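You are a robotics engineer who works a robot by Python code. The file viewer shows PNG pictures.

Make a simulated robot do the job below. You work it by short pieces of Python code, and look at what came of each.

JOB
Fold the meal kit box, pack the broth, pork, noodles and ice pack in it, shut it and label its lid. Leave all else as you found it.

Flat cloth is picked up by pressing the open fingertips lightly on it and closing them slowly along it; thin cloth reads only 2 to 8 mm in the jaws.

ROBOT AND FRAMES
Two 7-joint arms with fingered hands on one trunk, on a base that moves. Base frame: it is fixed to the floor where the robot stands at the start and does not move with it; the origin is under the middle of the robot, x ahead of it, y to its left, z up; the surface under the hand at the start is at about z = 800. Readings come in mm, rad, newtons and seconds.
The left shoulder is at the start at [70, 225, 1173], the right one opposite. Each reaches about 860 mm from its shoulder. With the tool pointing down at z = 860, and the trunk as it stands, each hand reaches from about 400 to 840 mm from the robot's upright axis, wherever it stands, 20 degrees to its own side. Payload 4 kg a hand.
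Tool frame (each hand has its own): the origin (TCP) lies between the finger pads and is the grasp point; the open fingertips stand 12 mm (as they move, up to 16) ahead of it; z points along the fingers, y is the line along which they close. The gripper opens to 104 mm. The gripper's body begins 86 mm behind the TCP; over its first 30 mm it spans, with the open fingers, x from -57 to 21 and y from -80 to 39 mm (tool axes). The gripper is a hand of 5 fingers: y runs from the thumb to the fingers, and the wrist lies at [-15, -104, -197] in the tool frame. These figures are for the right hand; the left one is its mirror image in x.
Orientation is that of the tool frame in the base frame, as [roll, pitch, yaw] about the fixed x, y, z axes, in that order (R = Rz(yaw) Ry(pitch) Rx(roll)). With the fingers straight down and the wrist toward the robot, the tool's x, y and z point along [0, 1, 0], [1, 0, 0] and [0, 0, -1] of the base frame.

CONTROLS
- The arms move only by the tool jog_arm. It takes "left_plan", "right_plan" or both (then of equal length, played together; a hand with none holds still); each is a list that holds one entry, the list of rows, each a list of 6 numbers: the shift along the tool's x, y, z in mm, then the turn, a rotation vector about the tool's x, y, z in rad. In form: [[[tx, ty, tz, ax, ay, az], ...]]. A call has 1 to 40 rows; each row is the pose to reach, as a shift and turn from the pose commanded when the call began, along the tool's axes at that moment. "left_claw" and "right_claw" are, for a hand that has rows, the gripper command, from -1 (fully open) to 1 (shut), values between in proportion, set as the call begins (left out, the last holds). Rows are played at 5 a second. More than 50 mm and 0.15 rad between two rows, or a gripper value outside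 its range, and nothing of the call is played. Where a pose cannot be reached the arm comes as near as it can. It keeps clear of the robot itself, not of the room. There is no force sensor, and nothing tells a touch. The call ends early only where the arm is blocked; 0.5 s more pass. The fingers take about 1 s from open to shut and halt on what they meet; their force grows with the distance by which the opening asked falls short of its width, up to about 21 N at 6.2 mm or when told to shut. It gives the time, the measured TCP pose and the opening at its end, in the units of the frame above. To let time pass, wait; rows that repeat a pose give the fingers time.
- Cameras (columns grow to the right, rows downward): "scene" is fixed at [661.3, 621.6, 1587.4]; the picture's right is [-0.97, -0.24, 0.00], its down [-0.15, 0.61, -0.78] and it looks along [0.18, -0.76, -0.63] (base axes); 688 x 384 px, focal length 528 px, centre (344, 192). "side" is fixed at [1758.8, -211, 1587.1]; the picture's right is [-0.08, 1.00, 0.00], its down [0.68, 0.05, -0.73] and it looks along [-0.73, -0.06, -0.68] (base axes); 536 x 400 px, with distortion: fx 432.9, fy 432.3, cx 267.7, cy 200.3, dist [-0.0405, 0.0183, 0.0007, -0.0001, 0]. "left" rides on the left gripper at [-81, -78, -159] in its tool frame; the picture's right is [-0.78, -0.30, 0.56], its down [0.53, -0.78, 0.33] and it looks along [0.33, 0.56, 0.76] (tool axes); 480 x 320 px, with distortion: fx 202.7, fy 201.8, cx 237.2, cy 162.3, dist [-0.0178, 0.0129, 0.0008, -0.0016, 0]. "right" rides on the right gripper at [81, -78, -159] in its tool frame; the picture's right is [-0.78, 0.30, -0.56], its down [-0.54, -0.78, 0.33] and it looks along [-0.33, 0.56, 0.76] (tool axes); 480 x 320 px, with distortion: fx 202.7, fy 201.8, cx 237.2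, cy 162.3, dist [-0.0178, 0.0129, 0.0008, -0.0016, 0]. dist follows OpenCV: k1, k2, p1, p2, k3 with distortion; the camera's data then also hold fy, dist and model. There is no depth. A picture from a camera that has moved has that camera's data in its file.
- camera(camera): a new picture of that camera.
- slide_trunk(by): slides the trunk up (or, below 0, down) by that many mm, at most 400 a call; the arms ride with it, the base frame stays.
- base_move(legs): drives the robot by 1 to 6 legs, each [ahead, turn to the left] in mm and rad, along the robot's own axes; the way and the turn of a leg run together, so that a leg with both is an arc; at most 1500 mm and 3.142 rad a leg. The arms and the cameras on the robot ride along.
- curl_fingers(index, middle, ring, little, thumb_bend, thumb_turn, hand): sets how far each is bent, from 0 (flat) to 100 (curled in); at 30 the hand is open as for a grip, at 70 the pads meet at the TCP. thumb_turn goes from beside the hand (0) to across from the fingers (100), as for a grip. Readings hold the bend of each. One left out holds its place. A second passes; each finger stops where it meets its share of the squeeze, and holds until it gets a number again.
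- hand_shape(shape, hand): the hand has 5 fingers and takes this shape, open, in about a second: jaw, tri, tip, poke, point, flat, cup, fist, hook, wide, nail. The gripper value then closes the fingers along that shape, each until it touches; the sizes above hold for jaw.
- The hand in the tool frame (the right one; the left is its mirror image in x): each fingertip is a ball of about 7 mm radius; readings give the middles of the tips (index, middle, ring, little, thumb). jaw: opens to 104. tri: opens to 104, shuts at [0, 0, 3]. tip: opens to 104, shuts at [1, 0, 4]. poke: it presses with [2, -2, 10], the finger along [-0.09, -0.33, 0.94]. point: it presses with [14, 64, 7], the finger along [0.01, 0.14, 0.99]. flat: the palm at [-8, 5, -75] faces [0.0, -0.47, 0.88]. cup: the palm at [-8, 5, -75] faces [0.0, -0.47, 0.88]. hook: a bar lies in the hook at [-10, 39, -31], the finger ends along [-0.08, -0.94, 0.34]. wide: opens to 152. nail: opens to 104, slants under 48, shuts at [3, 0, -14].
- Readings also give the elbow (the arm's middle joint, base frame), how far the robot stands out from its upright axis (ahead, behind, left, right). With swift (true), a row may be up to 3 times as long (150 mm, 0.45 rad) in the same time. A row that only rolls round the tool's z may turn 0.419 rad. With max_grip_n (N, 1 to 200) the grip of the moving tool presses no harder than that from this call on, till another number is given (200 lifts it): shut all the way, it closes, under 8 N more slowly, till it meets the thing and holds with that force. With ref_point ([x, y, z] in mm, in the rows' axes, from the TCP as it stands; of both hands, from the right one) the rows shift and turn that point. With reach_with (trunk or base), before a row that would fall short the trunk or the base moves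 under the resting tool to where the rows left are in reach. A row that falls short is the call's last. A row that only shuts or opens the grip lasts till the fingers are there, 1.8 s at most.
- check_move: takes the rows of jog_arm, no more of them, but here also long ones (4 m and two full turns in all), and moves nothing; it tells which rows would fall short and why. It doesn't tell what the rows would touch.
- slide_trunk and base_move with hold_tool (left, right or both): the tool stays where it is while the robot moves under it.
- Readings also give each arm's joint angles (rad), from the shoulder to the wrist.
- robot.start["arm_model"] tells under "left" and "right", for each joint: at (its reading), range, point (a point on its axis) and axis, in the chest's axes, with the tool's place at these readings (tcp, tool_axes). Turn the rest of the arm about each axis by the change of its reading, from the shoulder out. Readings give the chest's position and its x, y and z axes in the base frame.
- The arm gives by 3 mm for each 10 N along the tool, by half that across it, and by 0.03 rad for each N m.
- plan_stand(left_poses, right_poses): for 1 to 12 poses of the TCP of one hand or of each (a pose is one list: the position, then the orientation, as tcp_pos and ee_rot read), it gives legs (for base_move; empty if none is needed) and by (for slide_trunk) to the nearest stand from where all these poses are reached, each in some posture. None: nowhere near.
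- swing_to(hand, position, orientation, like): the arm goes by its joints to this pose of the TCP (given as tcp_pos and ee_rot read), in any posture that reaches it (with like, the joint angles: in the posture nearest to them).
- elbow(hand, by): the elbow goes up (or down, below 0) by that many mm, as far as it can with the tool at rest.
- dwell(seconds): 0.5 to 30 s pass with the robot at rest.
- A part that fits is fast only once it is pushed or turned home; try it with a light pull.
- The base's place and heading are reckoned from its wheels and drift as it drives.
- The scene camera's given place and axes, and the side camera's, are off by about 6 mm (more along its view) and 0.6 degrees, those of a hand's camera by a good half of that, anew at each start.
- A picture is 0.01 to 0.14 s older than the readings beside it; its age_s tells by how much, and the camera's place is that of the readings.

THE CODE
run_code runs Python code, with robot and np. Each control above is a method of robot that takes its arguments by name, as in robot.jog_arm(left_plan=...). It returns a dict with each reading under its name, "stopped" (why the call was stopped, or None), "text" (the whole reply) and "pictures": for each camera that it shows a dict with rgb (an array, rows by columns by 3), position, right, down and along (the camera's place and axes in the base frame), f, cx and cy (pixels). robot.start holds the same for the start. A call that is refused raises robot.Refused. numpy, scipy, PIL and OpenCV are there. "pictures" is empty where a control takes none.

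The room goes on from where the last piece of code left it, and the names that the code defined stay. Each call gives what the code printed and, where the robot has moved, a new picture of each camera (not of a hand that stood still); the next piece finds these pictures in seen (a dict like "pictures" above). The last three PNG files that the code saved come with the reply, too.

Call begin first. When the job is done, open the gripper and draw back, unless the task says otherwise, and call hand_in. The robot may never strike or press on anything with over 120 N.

Request:
begin()

```text
The code runs in /workdir/runs/start0.
t: 0.0
left_tcp_pos: [523.0, 279.8, 1019.1]
left_ee_rot: [-3.141, -0.001, 1.57]
left_grip_width: 103.6
left_shape: jaw
left_bend: [30.0, 30.0, 30.0, 30.0, 30.0, 97.0]
left_fingertips: [[-6.0, 58.0, 3.0], [11.4, 58.8, 4.0], [28.1, 59.6, -0.1], [43.4, 56.1, -19.5], [-1.0, -59.2, 1.9]]
left_joint angles: [0.714, 0.663, -0.216, 2.082, 0.709, -1.904, 0.496]
left_elbow: [256.9, 424.5, 988.1]
right_tcp_pos: [468.5, -168.0, 960.2]
right_ee_rot: [-3.142, 0.0, 1.569]
right_grip_width: 103.7
right_shape: jaw
right_bend: [30.0, 30.0, 30.0, 30.0, 30.0, 97.0]
right_fingertips: [[6.0, 58.4, 3.3], [-11.1, 58.9, 3.9], [-27.8, 58.9, -0.2], [-43.2, 57.1, -18.6], [0.2, -59.3, 3.0]]
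right_joint angles: [0.599, 0.492, -0.48, 2.307, 0.447, -1.981, 0.74]
right_elbow: [249.9, -372.7, 937.1]
trunk travel left (down, up): [-668.0, 272.0]
robot x, y, heading: [-2.0, 0.1, 0.004]
stands out: [599.0, 270.0, 503.0, 447.0]
chest position: [0.2, 0.1, 1172.1]
chest axes: [[1.0, 0.0, -0.0002], [0.0, 1.0, 0.0], [0.0002, 0.0, 1.0]]
at 0 s; pictures: scene, right, left, side
```

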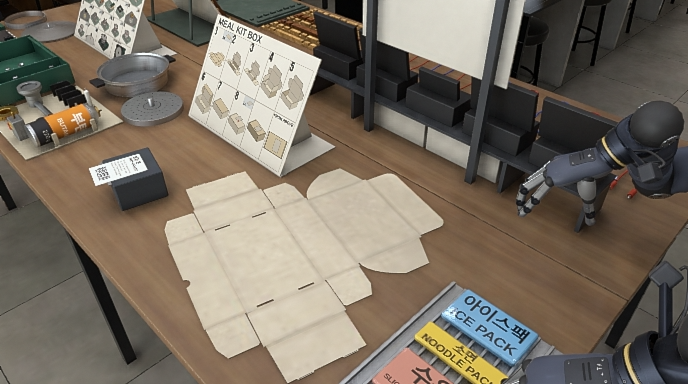

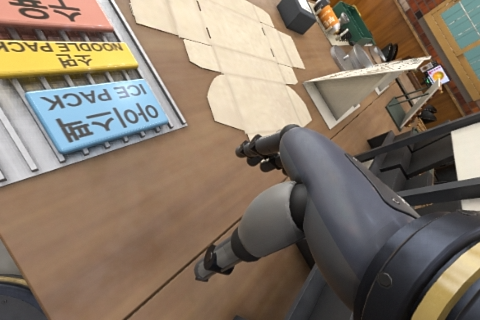

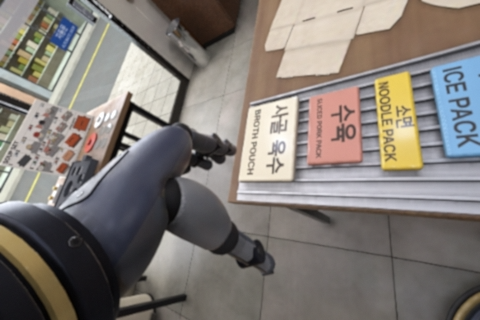

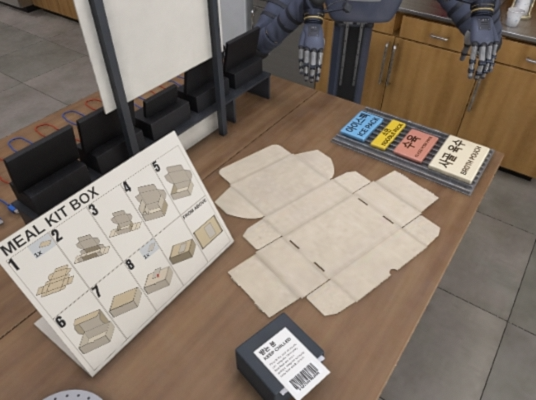

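```python
import cv2, numpy as np, json
from PIL import Image
P=robot.start['pictures']
for k,v in P.items():
    print(k, v['rgb'].shape, {a:(np.round(b,3).tolist() if a!='rgb' and not isinstance(b,str) else None) for a,b in v.items() if a!='rgb'})
def up(img,box,s,name):
    x0,y0,x1,y1=box
    im=cv2.resize(img[y0:y1,x0:x1],None,fx=s,fy=s,interpolation=cv2.INTER_CUBIC)
    Image.fromarray(im).save(name)
up(P['side']['rgb'],(0,120,250,390),5,'a.png')
up(P['scene']['rgb'],(180,0,340,180),6,'b.png')
up(P['scene']['rgb'],(80,130,480,384),3.5,'c.png')
print(robot.start.keys())
print(robot.start['arm_model'])
```

```text
scene (384, 688, 3) {'position': [661.3, 621.6, 1587.4], 'right': [-0.971, -0.238, 0.0], 'down': [-0.149, 0.61, -0.778], 'along': [0.185, -0.756, -0.629], 'f': 527.5, 'cx': 344.0, 'cy': 192.0, 'age_s': 0.103}
right (320, 480, 3) {'position': [388.8, -86.2, 1119.1], 'right': [0.297, -0.776, 0.557], 'down': [-0.776, -0.536, -0.332], 'along': [0.556, -0.334, -0.761], 'f': 202.7, 'cx': 237.2, 'cy': 162.3, 'fy': 201.8, 'dist': [-0.018, 0.013, 0.001, -0.002, 0.0], 'model': None, 'age_s': 0.029}
left (320, 480, 3) {'position': [444.5, 197.8, 1180.3], 'right': [-0.297, -0.776, -0.556], 'down': [-0.777, 0.535, -0.332], 'along': [0.555, 0.334, -0.762], 'f': 202.7, 'cx': 237.2, 'cy': 162.3, 'fy': 201.8, 'dist': [-0.018, 0.013, 0.001, -0.002, 0.0], 'model': None, 'age_s': 0.027}
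side (400, 536, 3) {'position': [1758.8, -211.0, 1587.1], 'right': [-0.077, 0.997, 0.0], 'down': [0.678, 0.052, -0.733], 'along': [-0.731, -0.056, -0.68], 'f': 432.9, 'cx': 267.7, 'cy': 200.3, 'fy': 432.3, 'dist': [-0.04, 0.018, 0.001, -0.0, 0.0], 'model': None, 'age_s': 0.127}
dict_keys(['stopped', 'text', 't', 'left_tcp_pos', 'left_ee_rot', 'left_grip_width', 'left_shape', 'left_bend', 'left_fingertips', 'left_joint angles', 'left_elbow', 'right_tcp_pos', 'right_ee_rot', 'right_grip_width', 'right_shape', 'right_bend', 'right_fingertips', 'right_joint angles', 'right_elbow', 'trunk travel left (down, up)', 'robot x, y, heading', 'stands out', 'chest position', 'chest axes', 'pictures', 'arm_model'])
{'left': {'at': [0.71367, 0.66323, -0.21729, 2.08183, 0.70791, -1.90381, 0.4955], 'range': [[-1.15192, 2.96706], [-0.40143, 2.56563], [-2.56563, 2.56563], [0.03491, 2.51327], [-2.86234, 2.86234], [-2.00713, 2.00713], [-3.00197, 3.00197]], 'point': [[69.8, 154.9, 0.1], [69.8, 224.9, 0.1], [120.9, 285.9, -58.9], [256.5, 424.7, -185.7], [320.0, 389.2, -115.3], [418.5, 294.5, 45.2], [451.6, 294.5, 1.3]], 'axis': [[0.0, -1.0, 0.0], [0.7559, 0.0, 0.6547], [-0.5159, -0.6157, 0.5956], [0.2307, -0.7694, -0.5956], [-0.4673, 0.4493, -0.7614], [-0.3797, -0.8798, -0.2862], [-0.6018, -0.0001, 0.7986]], 'slides': [False, False, False, False, False, False, False], 'tcp': [522.9, 279.5, -152.0], 'tool_axes': [[-0.0001, 1.0, 0.0], [1.0, 0.0001, 0.0], [0.0, 0.0, -1.0]]}, 'right': {'at': [0.59847, 0.49166, -0.48066, 2.30715, 0.44715, -1.98095, 0.74054], 'range': [[-1.15192, 2.96706], [-0.40143, 2.56563], [-2.56563, 2.56563], [0.03491, 2.51327], [-2.86234, 2.86234], [-2.00713, 2.00713], [-3.00197, 3.00197]], 'point': [[69.8, -155.1, 0.1], [69.8, -225.1, 0.1], [119.0, -271.8, -72.0], [250.9, -372.7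, -233.9], [299.5, -312.8, -168.4], [362.8, -182.3, -15.4], [395.9, -182.3, -59.3]], 'axis': [[0.0, -1.0, 0.0], [-0.8261, 0.0, -0.5636], [0.4968, -0.4721, -0.7282], [0.146, -0.7817, 0.6064], [0.3002, 0.619, 0.7257], [0.5392, -0.7377, 0.4062], [0.6019, 0.0002, -0.7986]], 'slides': [False, False, False, False, False, False, False], 'tcp': [467.2, -167.3, -212.6], 'tool_axes': [[-0.0006, 1.0, -0.0002], [1.0, 0.0006, 0.0001], [0.0001, -0.0002, -1.0]]}}
at 0 s; pictures: a.png, b.png, c.png
```

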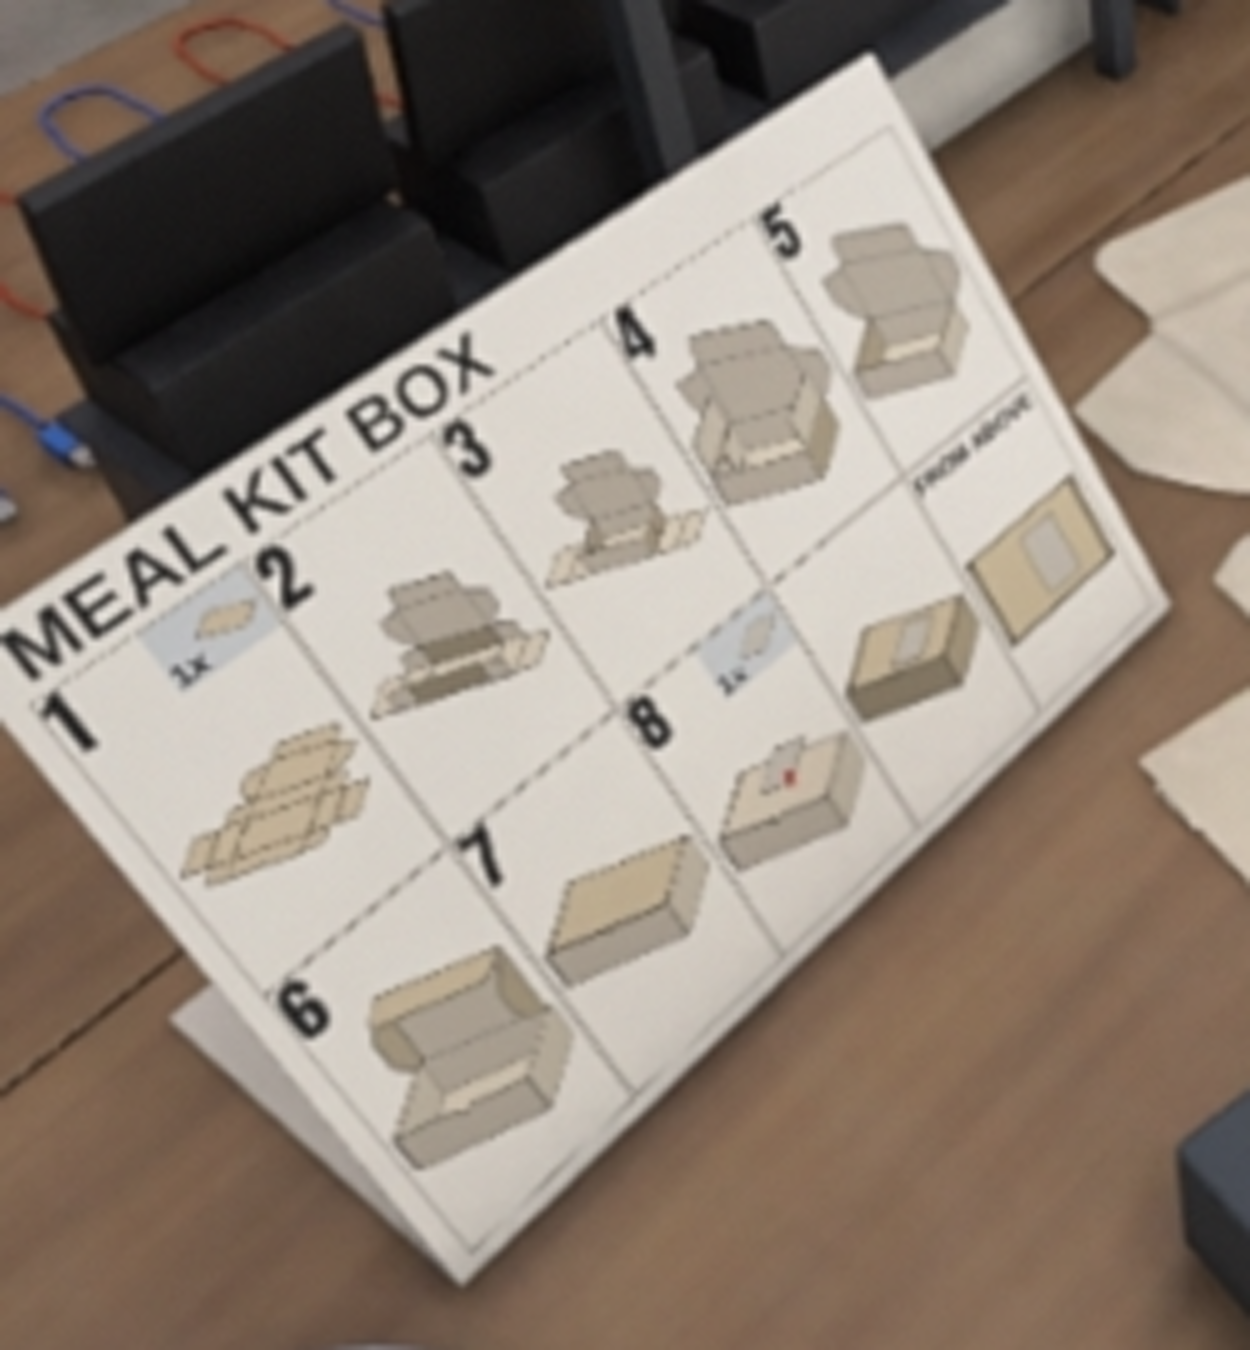

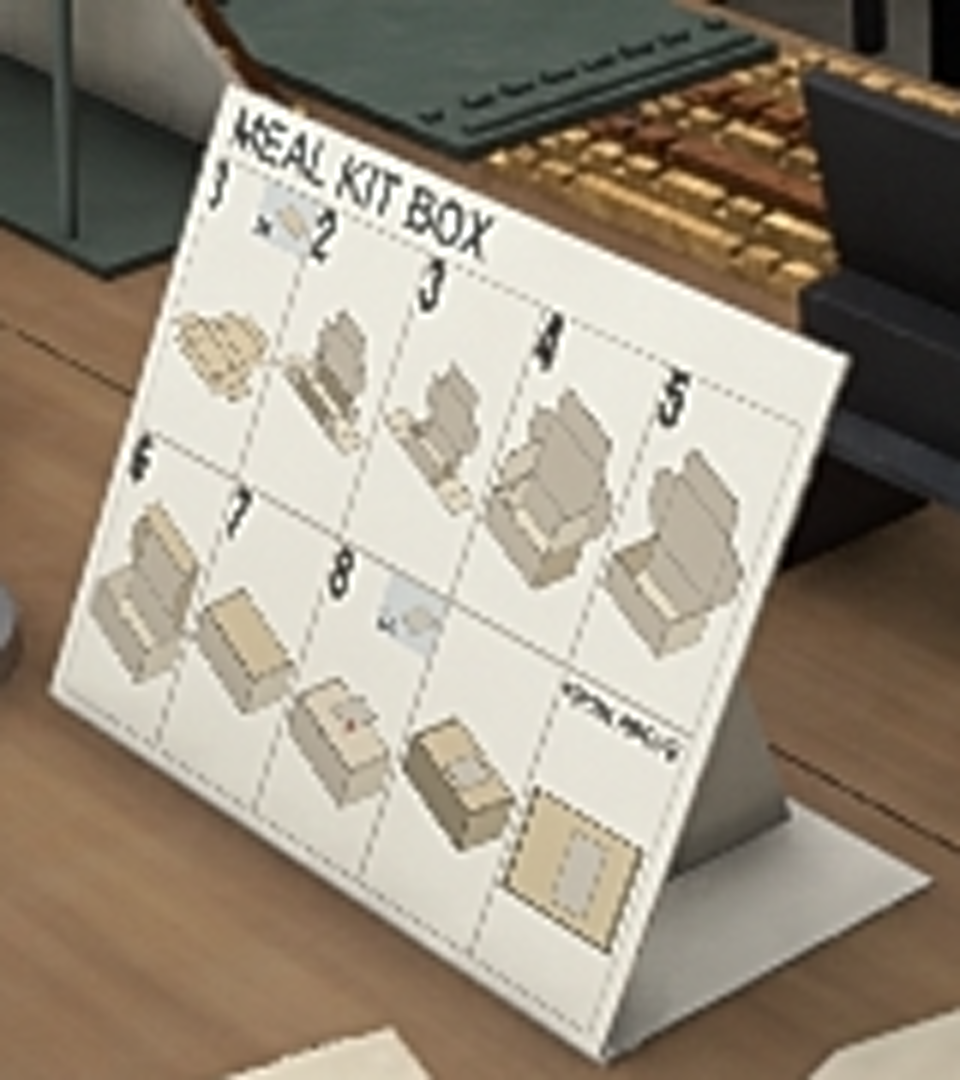

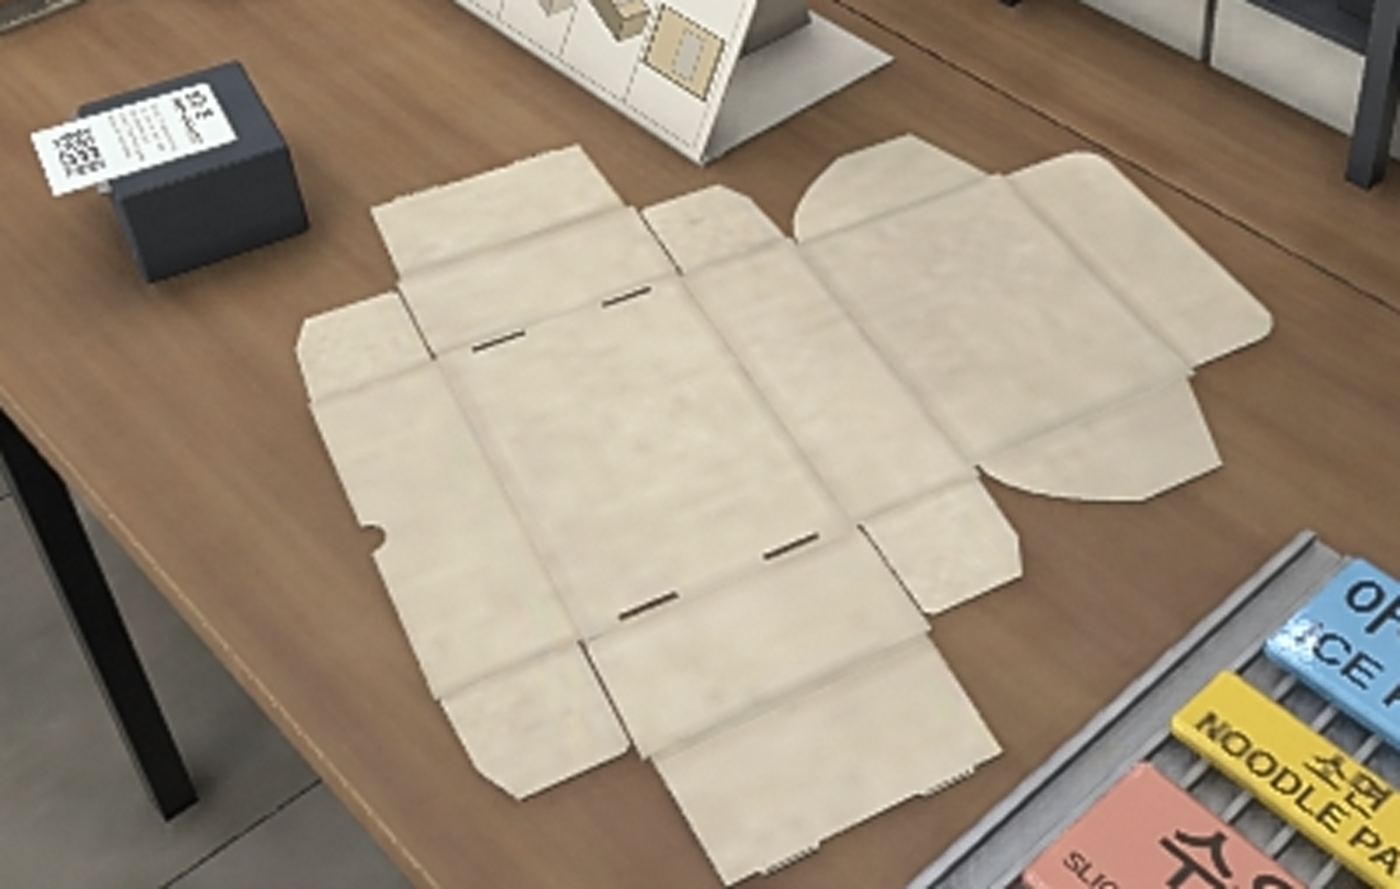

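```python
from scipy.spatial.transform import Rotation as Rot
def camK(c):
    K=np.array([[c['f'],0,c['cx']],[0,c.get('fy',c['f']),c['cy']],[0,0,1.]])
    d=np.array(c.get('dist',[0,0,0,0,0]),float)
    R=np.array([c['right'],c['down'],c['along']],float)
    return K,d,R,np.array(c['position'],float)
def proj(c,X):
    K,d,R,p=camK(c)
    X=np.asarray(X,float); sh=X.shape[:-1]
    Y=(X.reshape(-1,3)-p)@R.T
    z=np.where(Y[:,2]>1e-3,Y[:,2],np.nan)
    x=Y[:,0]/z;y=Y[:,1]/z
    r2=x*x+y*y
    k=1+d[0]*r2+d[1]*r2*r2+d[4]*r2**3
    xd=x*k+2*d[2]*x*y+d[3]*(r2+2*x*x); yd=y*k+d[2]*(r2+2*y*y)+2*d[3]*x*y
    return np.stack([K[0,0]*xd+K[0,2],K[1,1]*yd+K[1,2]],-1).reshape(sh+(2,))
def ray(c,uv):
    K,d,R,p=camK(c)
    n=cv2.undistortPoints(np.array([[uv]],float),K,d)[0,0]
    v=np.array([n[0],n[1],1.])@R
    return p,v/np.linalg.norm(v)
def onz(c,uv,z):
    p,v=ray(c,uv); return p+v*(z-p[2])/v[2]
def tri(obs):
    A=np.zeros((3,3));b=np.zeros(3);rs=[]
    for c,uv in obs:
        p,v=ray(c,uv);M=np.eye(3)-np.outer(v,v);A+=M;b+=M@p;rs.append((p,M))
    X=np.linalg.solve(A,b)
    return X,[round(float(np.linalg.norm(M@(X-p))),1) for p,M in rs]
def ortho(c,z,xr,yr,s=1.5,grid=50,name=None):
    # image: up = +x, left = +y
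    xs=np.arange(xr[1],xr[0],-1/s); ys=np.arange(yr[1],yr[0],-1/s)
    X,Y=np.meshgrid(xs,ys,indexing='ij')
    uv=proj(c,np.stack([X,Y,np.full_like(X,z)],-1))
    uv=np.nan_to_num(uv,nan=-10)
    im=cv2.remap(c['rgb'],(uv[...,0]-0.5).astype('f4'),(uv[...,1]-0.5).astype('f4'),cv2.INTER_CUBIC)
    im=np.ascontiguousarray(im)
    if grid:
        ov=im.copy()
        for x in range(int(np.ceil(xr[0]/grid))*grid,int(xr[1]),grid):
            r=int(round((xr[1]-x)*s)); cv2.line(ov,(0,r),(im.shape[1],r),(0,255,255),1); cv2.putText(im,str(x),(2,r-2),0,0.45,(255,255,0),1); cv2.putText(ov,str(x),(2,r-2),0,0.45,(255,255,0),1)
        for y in range(int(np.ceil(yr[0]/grid))*grid,int(yr[1]),grid):
            r=int(round((yr[1]-y)*s)); cv2.line(ov,(r,0),(r,im.shape[0]),(0,255,255),1); cv2.putText(im,str(y),(r+2,12),0,0.45,(255,255,0),1); cv2.putText(ov,str(y),(r+2,12),0,0.45,(255,255,0),1)
        im=cv2.addWeighted(im,0.7,ov,0.3,0)
    if name: Image.fromarray(im).save(name)
    return im
ortho(P['scene'],800,(400,1450),(-600,400),1.2,name='a.png')
ortho(P['side'],800,(400,1450),(-600,400),1.2,name='b.png')
up(P['side']['rgb'],(200,100,510,400),4,'c.png')
```

```text
at 0 s; pictures: a.png, b.png, c.png
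```

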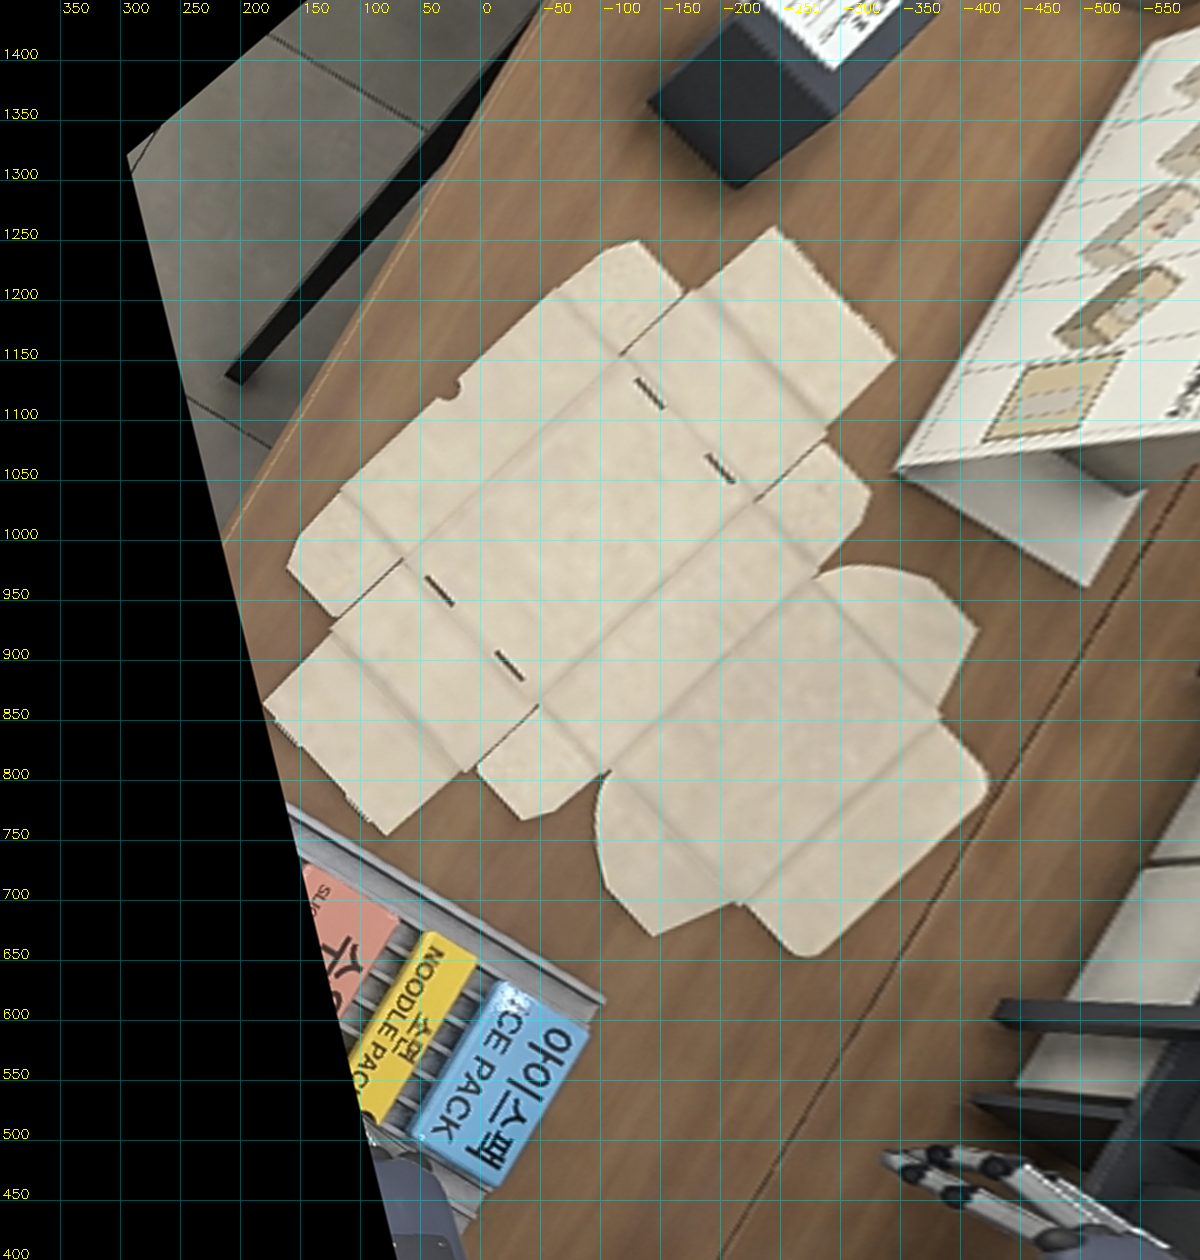

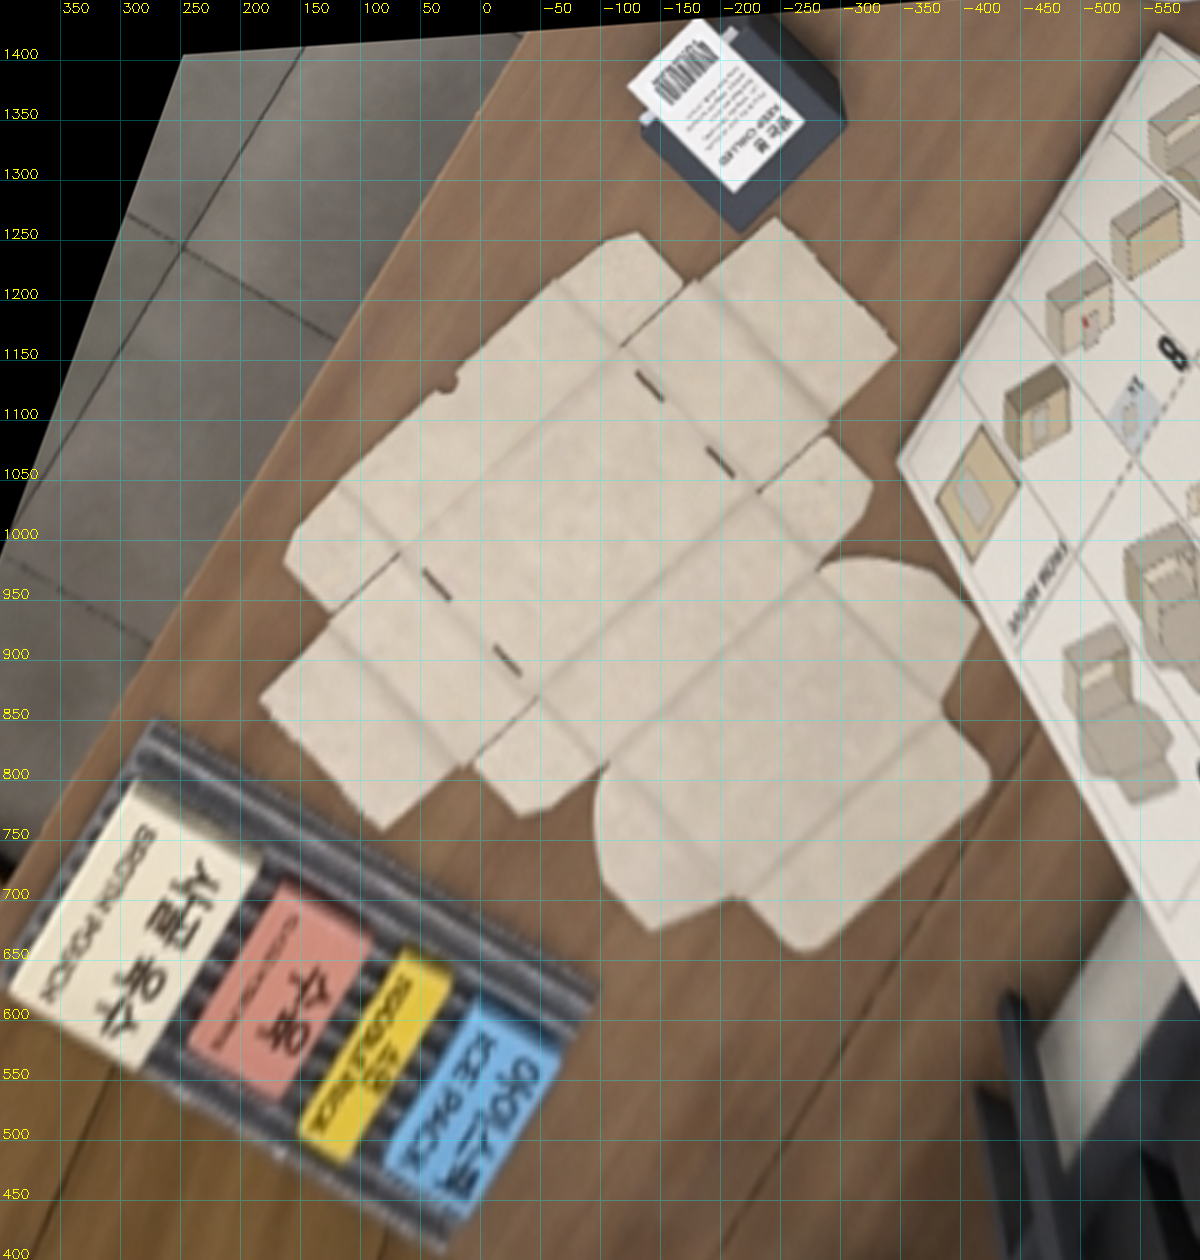

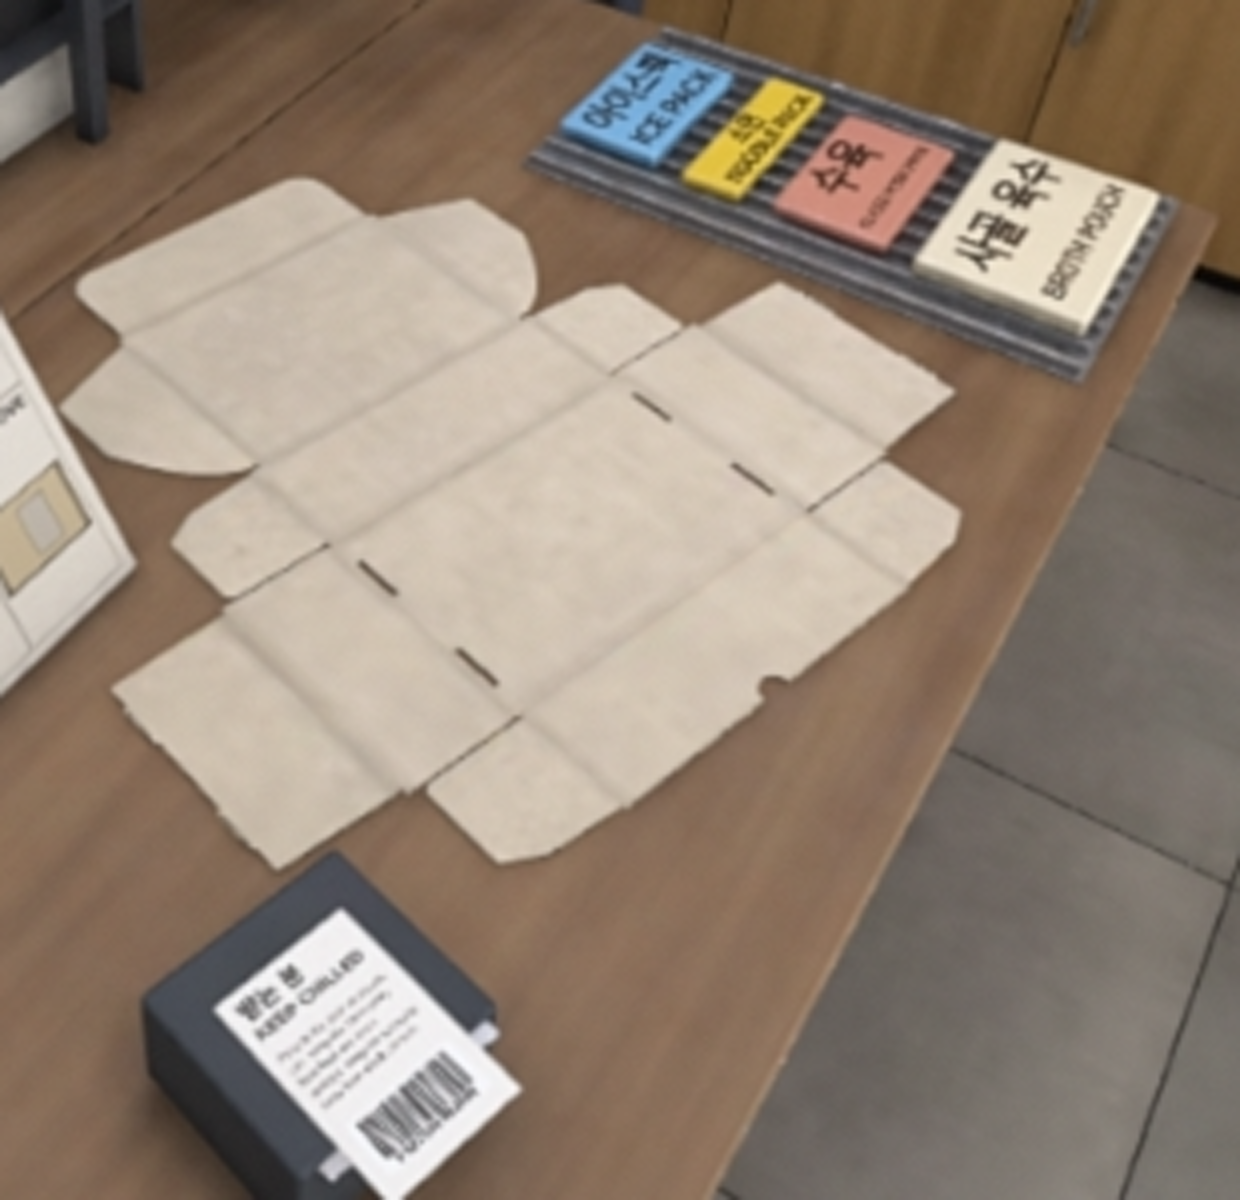

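```python
sc,sd=P['scene'],P['side']
print('corner',onz(sd,(504.5,154.5),800), onz(sd,(347,100),800))
print('edge',[onz(sd,p,800).round() for p in [(504.5,154.5),(455,247),(379,399)]],[onz(sc,p,800).round() for p in [(0,153),(207,384)]])
print('leg',onz(sc,(132,363),0))
def ortho2(c,z,org,ang,ur,vr,s=2,grid=50,name=None):
    # local frame: a = ahead (image up) at heading ang, b = left
    A=np.array([np.cos(ang),np.sin(ang)]);B=np.array([-np.sin(ang),np.cos(ang)])
    xs=np.arange(ur[1],ur[0],-1/s); ys=np.arange(vr[1],vr[0],-1/s)
    X,Y=np.meshgrid(xs,ys,indexing='ij')
    W=np.stack([org[0]+X*A[0]+Y*B[0],org[1]+X*A[1]+Y*B[1],np.full_like(X,z)],-1)
    uv=np.nan_to_num(proj(c,W),nan=-10)
    im=np.ascontiguousarray(cv2.remap(c['rgb'],(uv[...,0]-0.5).astype('f4'),(uv[...,1]-0.5).astype('f4'),cv2.INTER_CUBIC))
    if grid:
        ov=im.copy()
        for x in range(int(np.ceil(ur[0]/grid))*grid,int(ur[1]),grid):
            r=int(round((ur[1]-x)*s)); cv2.line(ov,(0,r),(im.shape[1],r),(0,255,255),1)
            for q in(im,ov):cv2.putText(q,str(x),(2,r-2),0,0.45,(255,255,0),1)
        for y in range(int(np.ceil(vr[0]/grid))*grid,int(vr[1]),grid):
            r=int(round((vr[1]-y)*s)); cv2.line(ov,(r,0),(r,im.shape[0]),(0,255,255),1)
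            for q in(im,ov):cv2.putText(q,str(y),(r+2,12),0,0.45,(255,255,0),1)
        im=cv2.addWeighted(im,0.7,ov,0.3,0)
    if name: Image.fromarray(im).save(name)
    return im
ortho2(sc,802,(1008,-83),np.radians(-137.1),(-220,450),(-330,330),2,name='a.png')
ortho2(sd,800,(1008,-83),np.radians(-121.2),(-500,700),(-800,700),0.9,grid=100,name='b.png')
ortho(sc,0,(-500,3000),(-2000,1500),0.3,grid=250,name='c.png')
```

```text
corner [652.08559483 429.43781802 800.        ] [364.62662885 -33.82498903 800.        ]
edge [array([652., 429., 800.]), array([1044.,  187.,  800.]), array([1422.,  -36.,  800.])] [array([1805., -268.,  800.]), array([992., 214., 800.])]
leg [1610.83153957 -211.12639121    0.        ]
at 0 s; pictures: a.png, b.png, c.png
```

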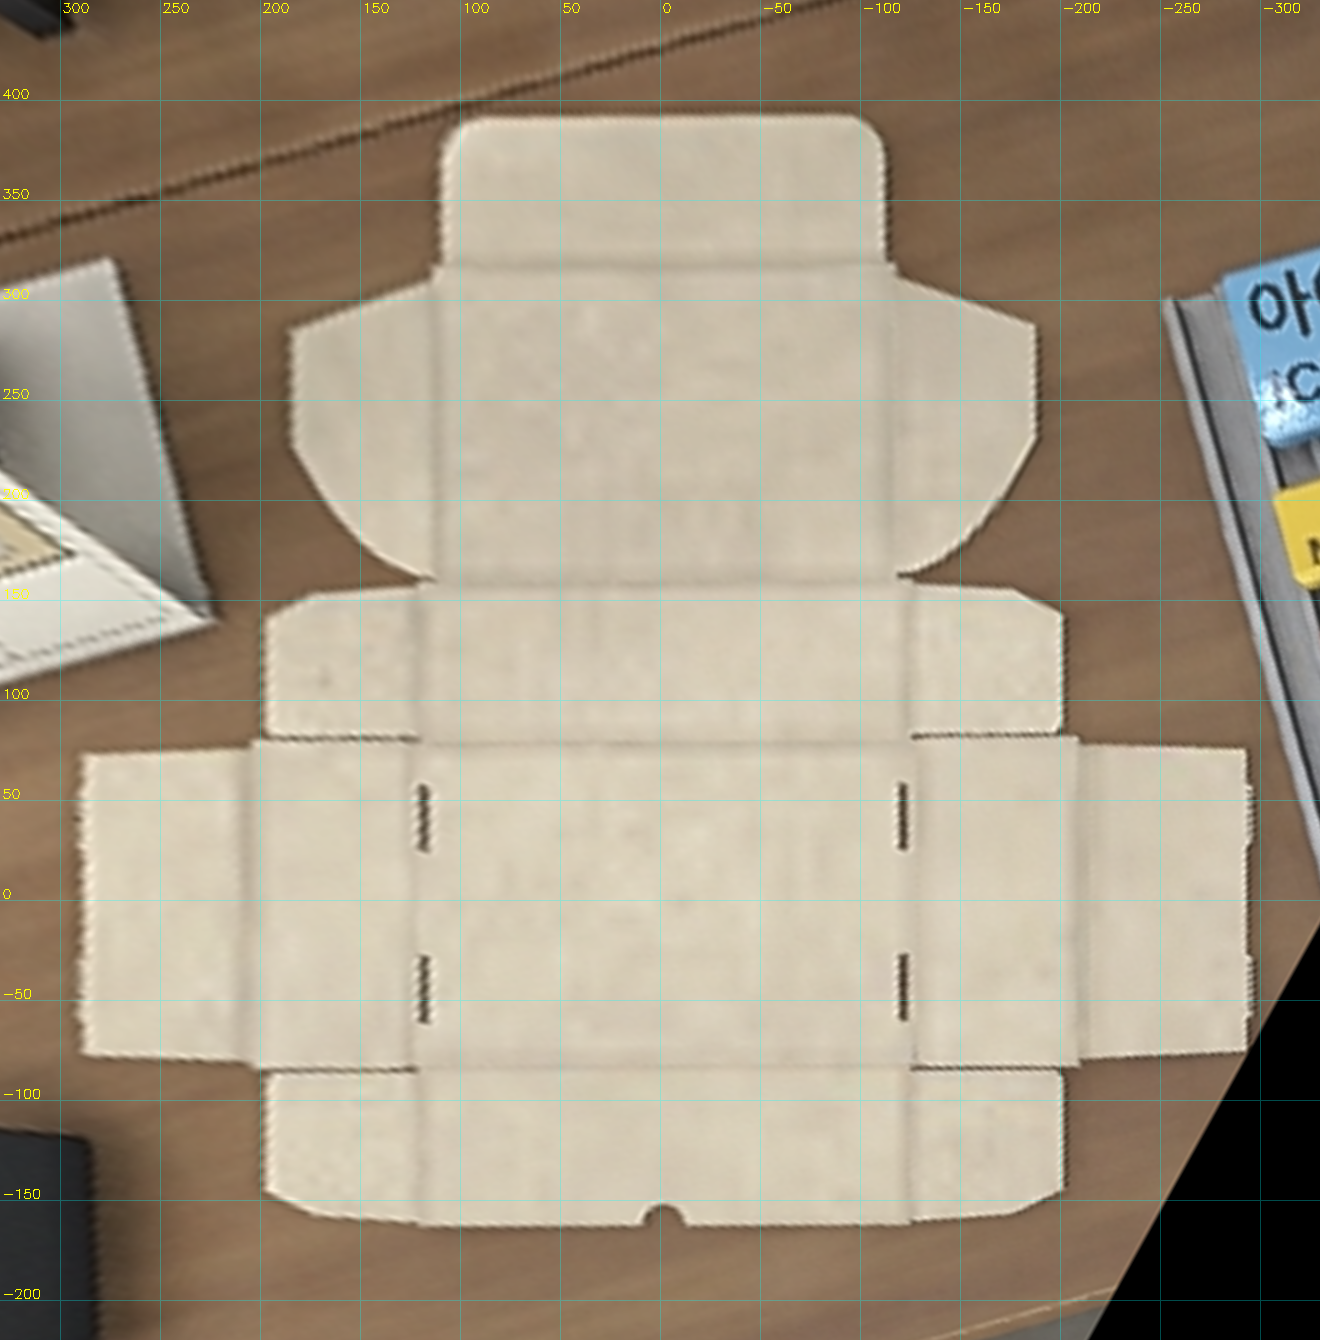

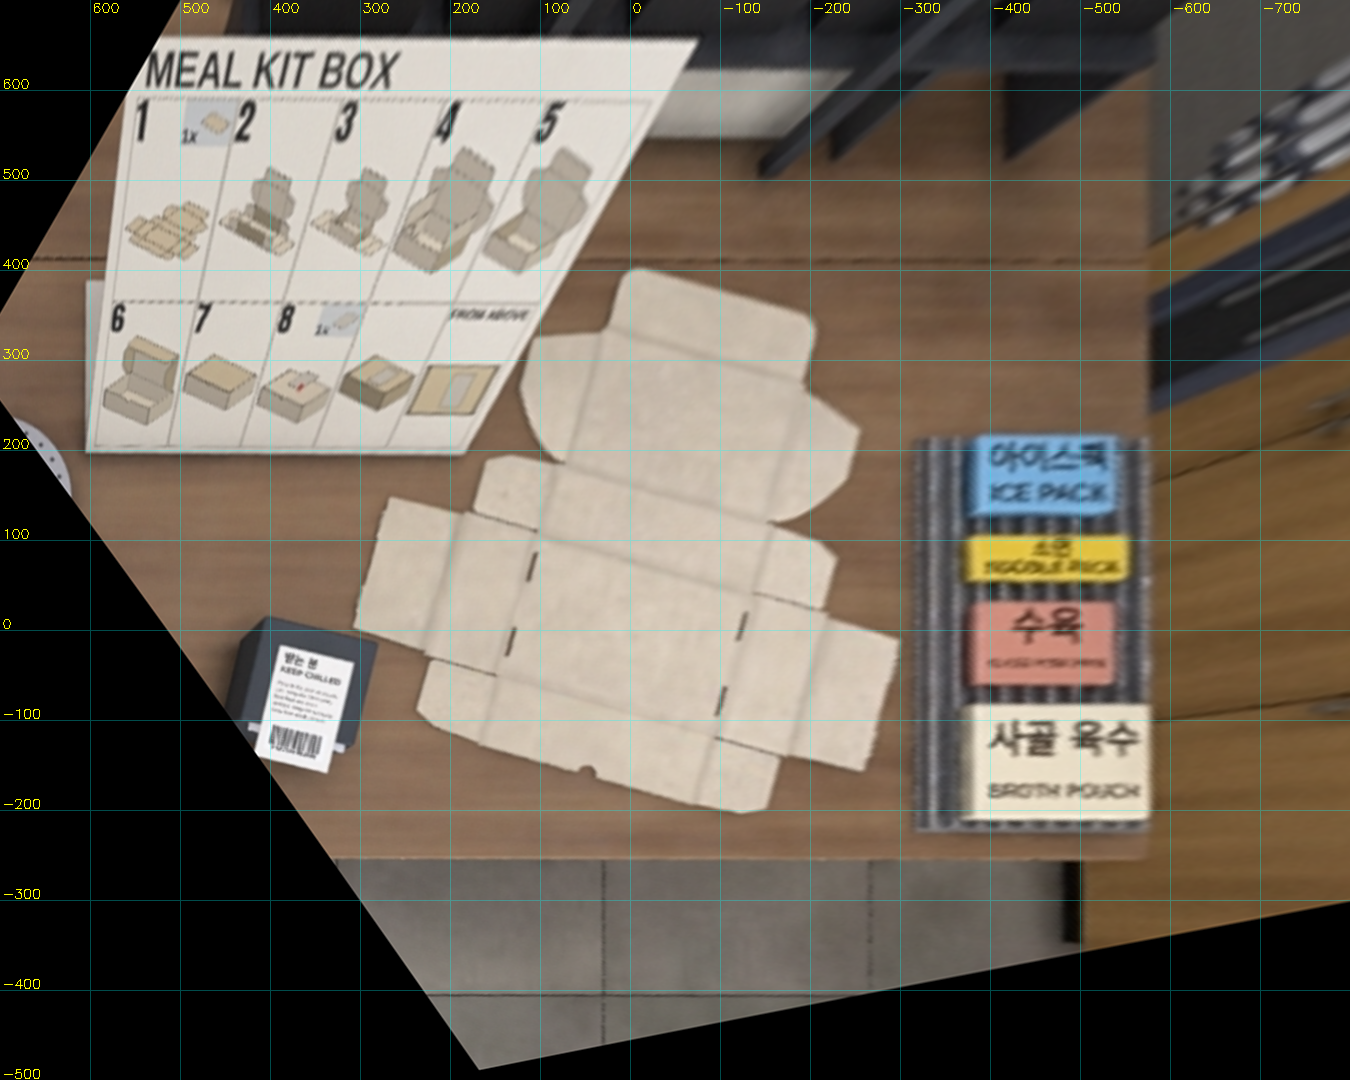

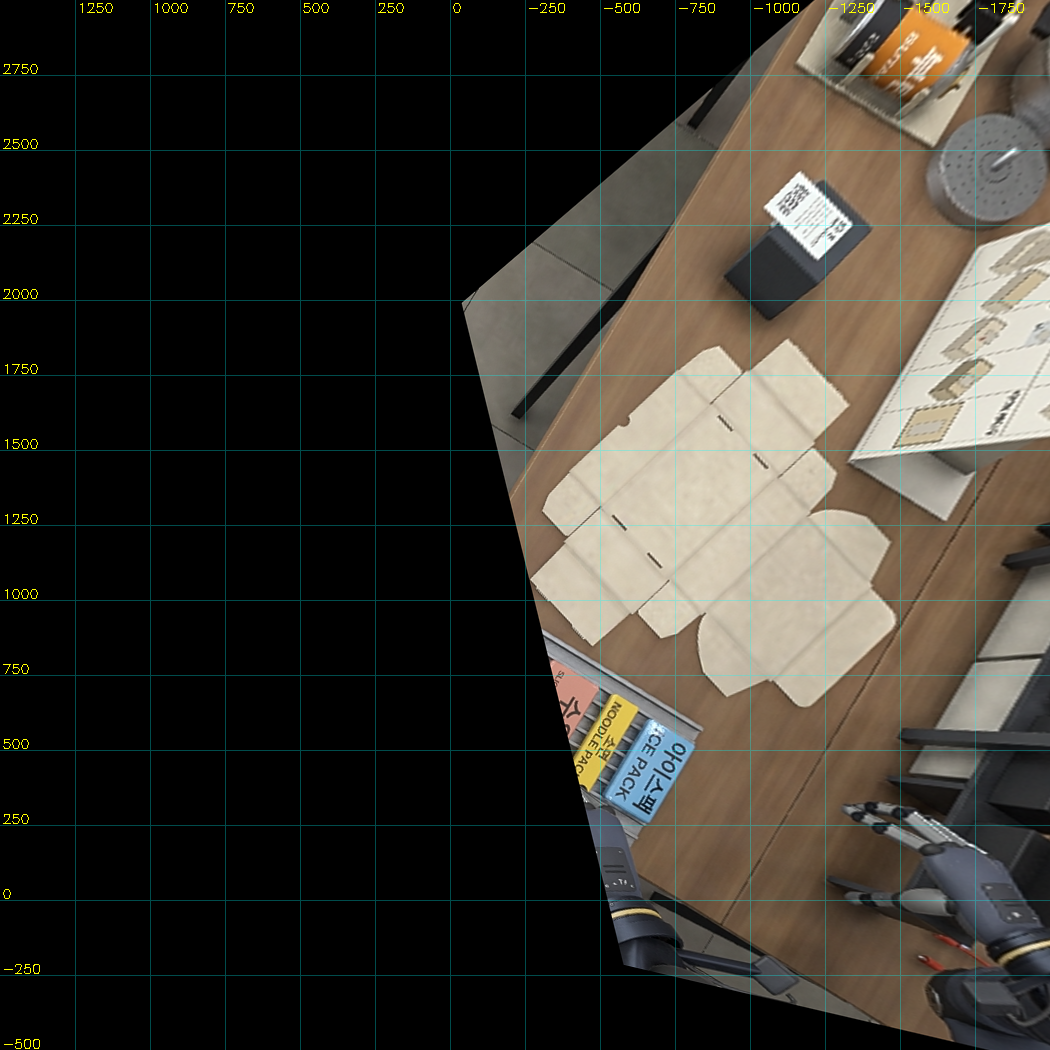

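```python
print([onz(sd,p,0).round() for p in [(500,203),(535,209)]])
a=ortho2(P['left'],0,(1008,-83),np.radians(-121.2),(-2500,1000),(-2200,1500),0.28,grid=250,name='a.png')
up(sd['rgb'],(230,0,536,220),3.5,'b.png')
```

```text
[array([-21., 912.,   0.]), array([  12., 1087.,    0.])]
at 0 s; pictures: a.png, b.png
```

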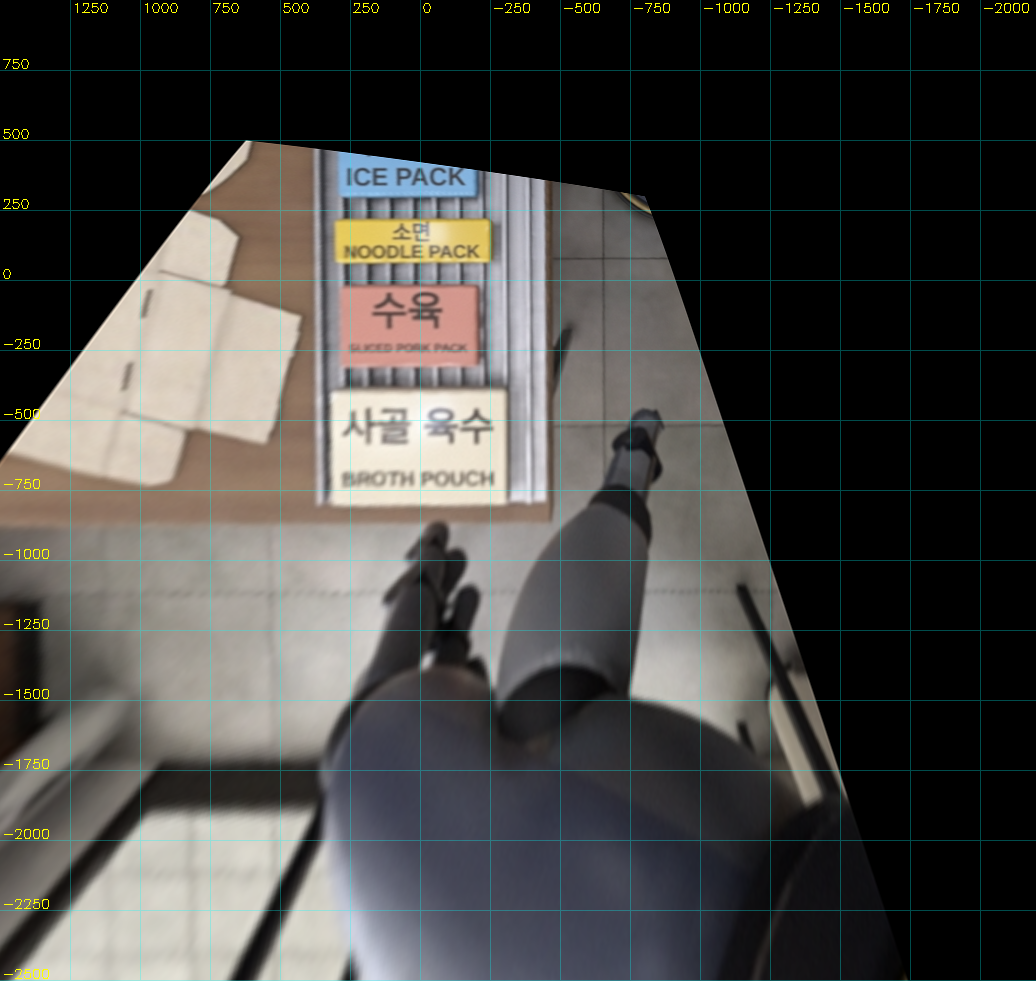

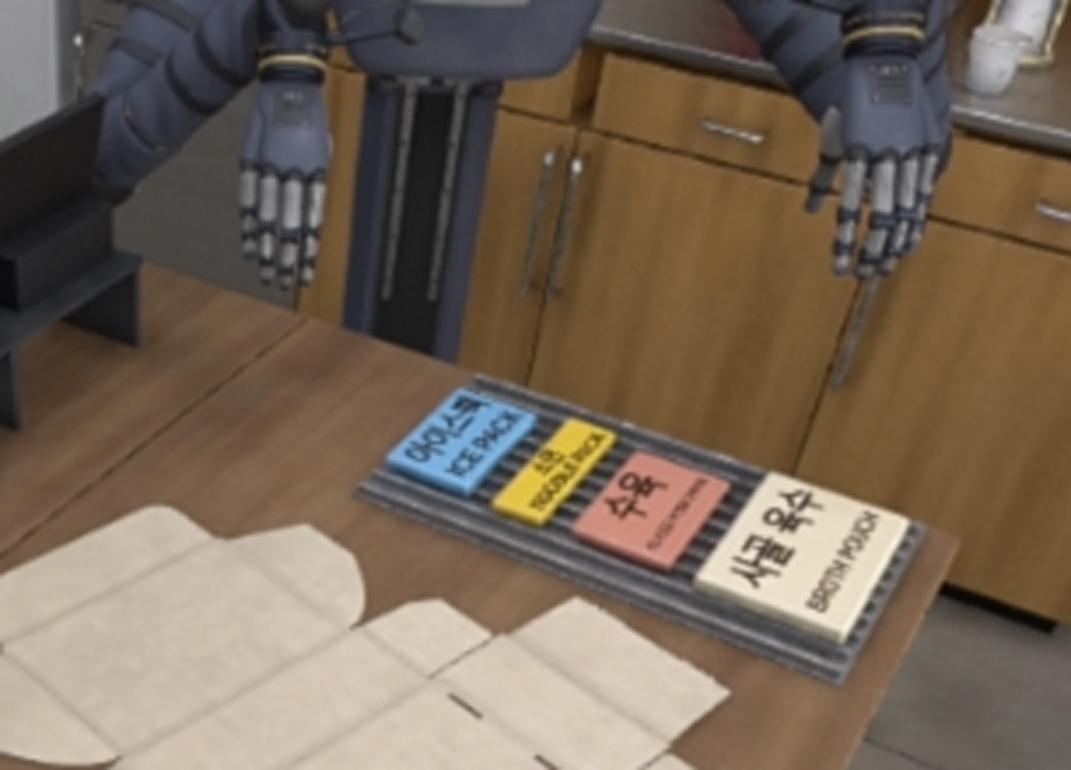

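```python
def Rm(rpy): return Rot.from_euler('xyz',rpy).as_matrix()
def rpy(R): return Rot.from_matrix(R).as_euler('xyz')
last={}
cmd={}
def upd(r):
    last.update({k:v for k,v in r.items() if k not in('pictures',)}); return r
def meas(h): return np.array(last[h+'_tcp_pos'],float),Rm(last[h+'_ee_rot'])
def sync(*hs):
    for h in hs or ('left','right'): cmd[h]=meas(h)
r=upd(robot.slide_trunk(by=250))
r=upd(robot.base_move(legs=[[0,0.5]]))
print(r['text'])
sync()
```

```text
t: 5.8
left_tcp_pos: [325.6, 496.3, 1271.5]
left_ee_rot: [-3.142, 0.0, 2.069]
left_grip_width: 103.6
left_shape: jaw
left_bend: [30.0, 30.0, 30.0, 30.0, 30.0, 97.0]
left_fingertips: [[-6.0, 58.0, 3.0], [11.4, 58.8, 4.0], [28.1, 59.6, -0.1], [43.4, 56.1, -19.5], [-1.0, -59.2, 1.9]]
left_joint angles: [0.712, 0.661, -0.216, 2.082, 0.707, -1.904, 0.494]
left_elbow: [21.5, 494.4, 1236.2]
right_tcp_pos: [491.1, 75.5, 1209.7]
right_ee_rot: [3.14, 0.0, 2.07]
right_grip_width: 103.7
right_shape: jaw
right_bend: [30.0, 30.0, 30.0, 30.0, 30.0, 97.0]
right_fingertips: [[6.0, 58.4, 3.3], [-11.1, 58.9, 3.9], [-27.8, 58.9, -0.2], [-43.2, 57.1, -18.6], [0.2, -59.3, 3.0]]
right_joint angles: [0.599, 0.492, -0.482, 2.307, 0.449, -1.983, 0.742]
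right_elbow: [396.9, -206.2, 1188.6]
trunk travel left (down, up): [-918.0, 22.0]
robot x, y, heading: [-2.5, 4.0, 0.496]
stands out: [599.0, 270.0, 503.0, 447.0]
chest position: [0.7, 1.0, 1422.4]
chest axes: [[0.8792, 0.4765, 0.0], [-0.4765, 0.8792, -0.0007], [-0.0003, 0.0006, 1.0]]
at 6 s; pictures: scene, right, left, side
```

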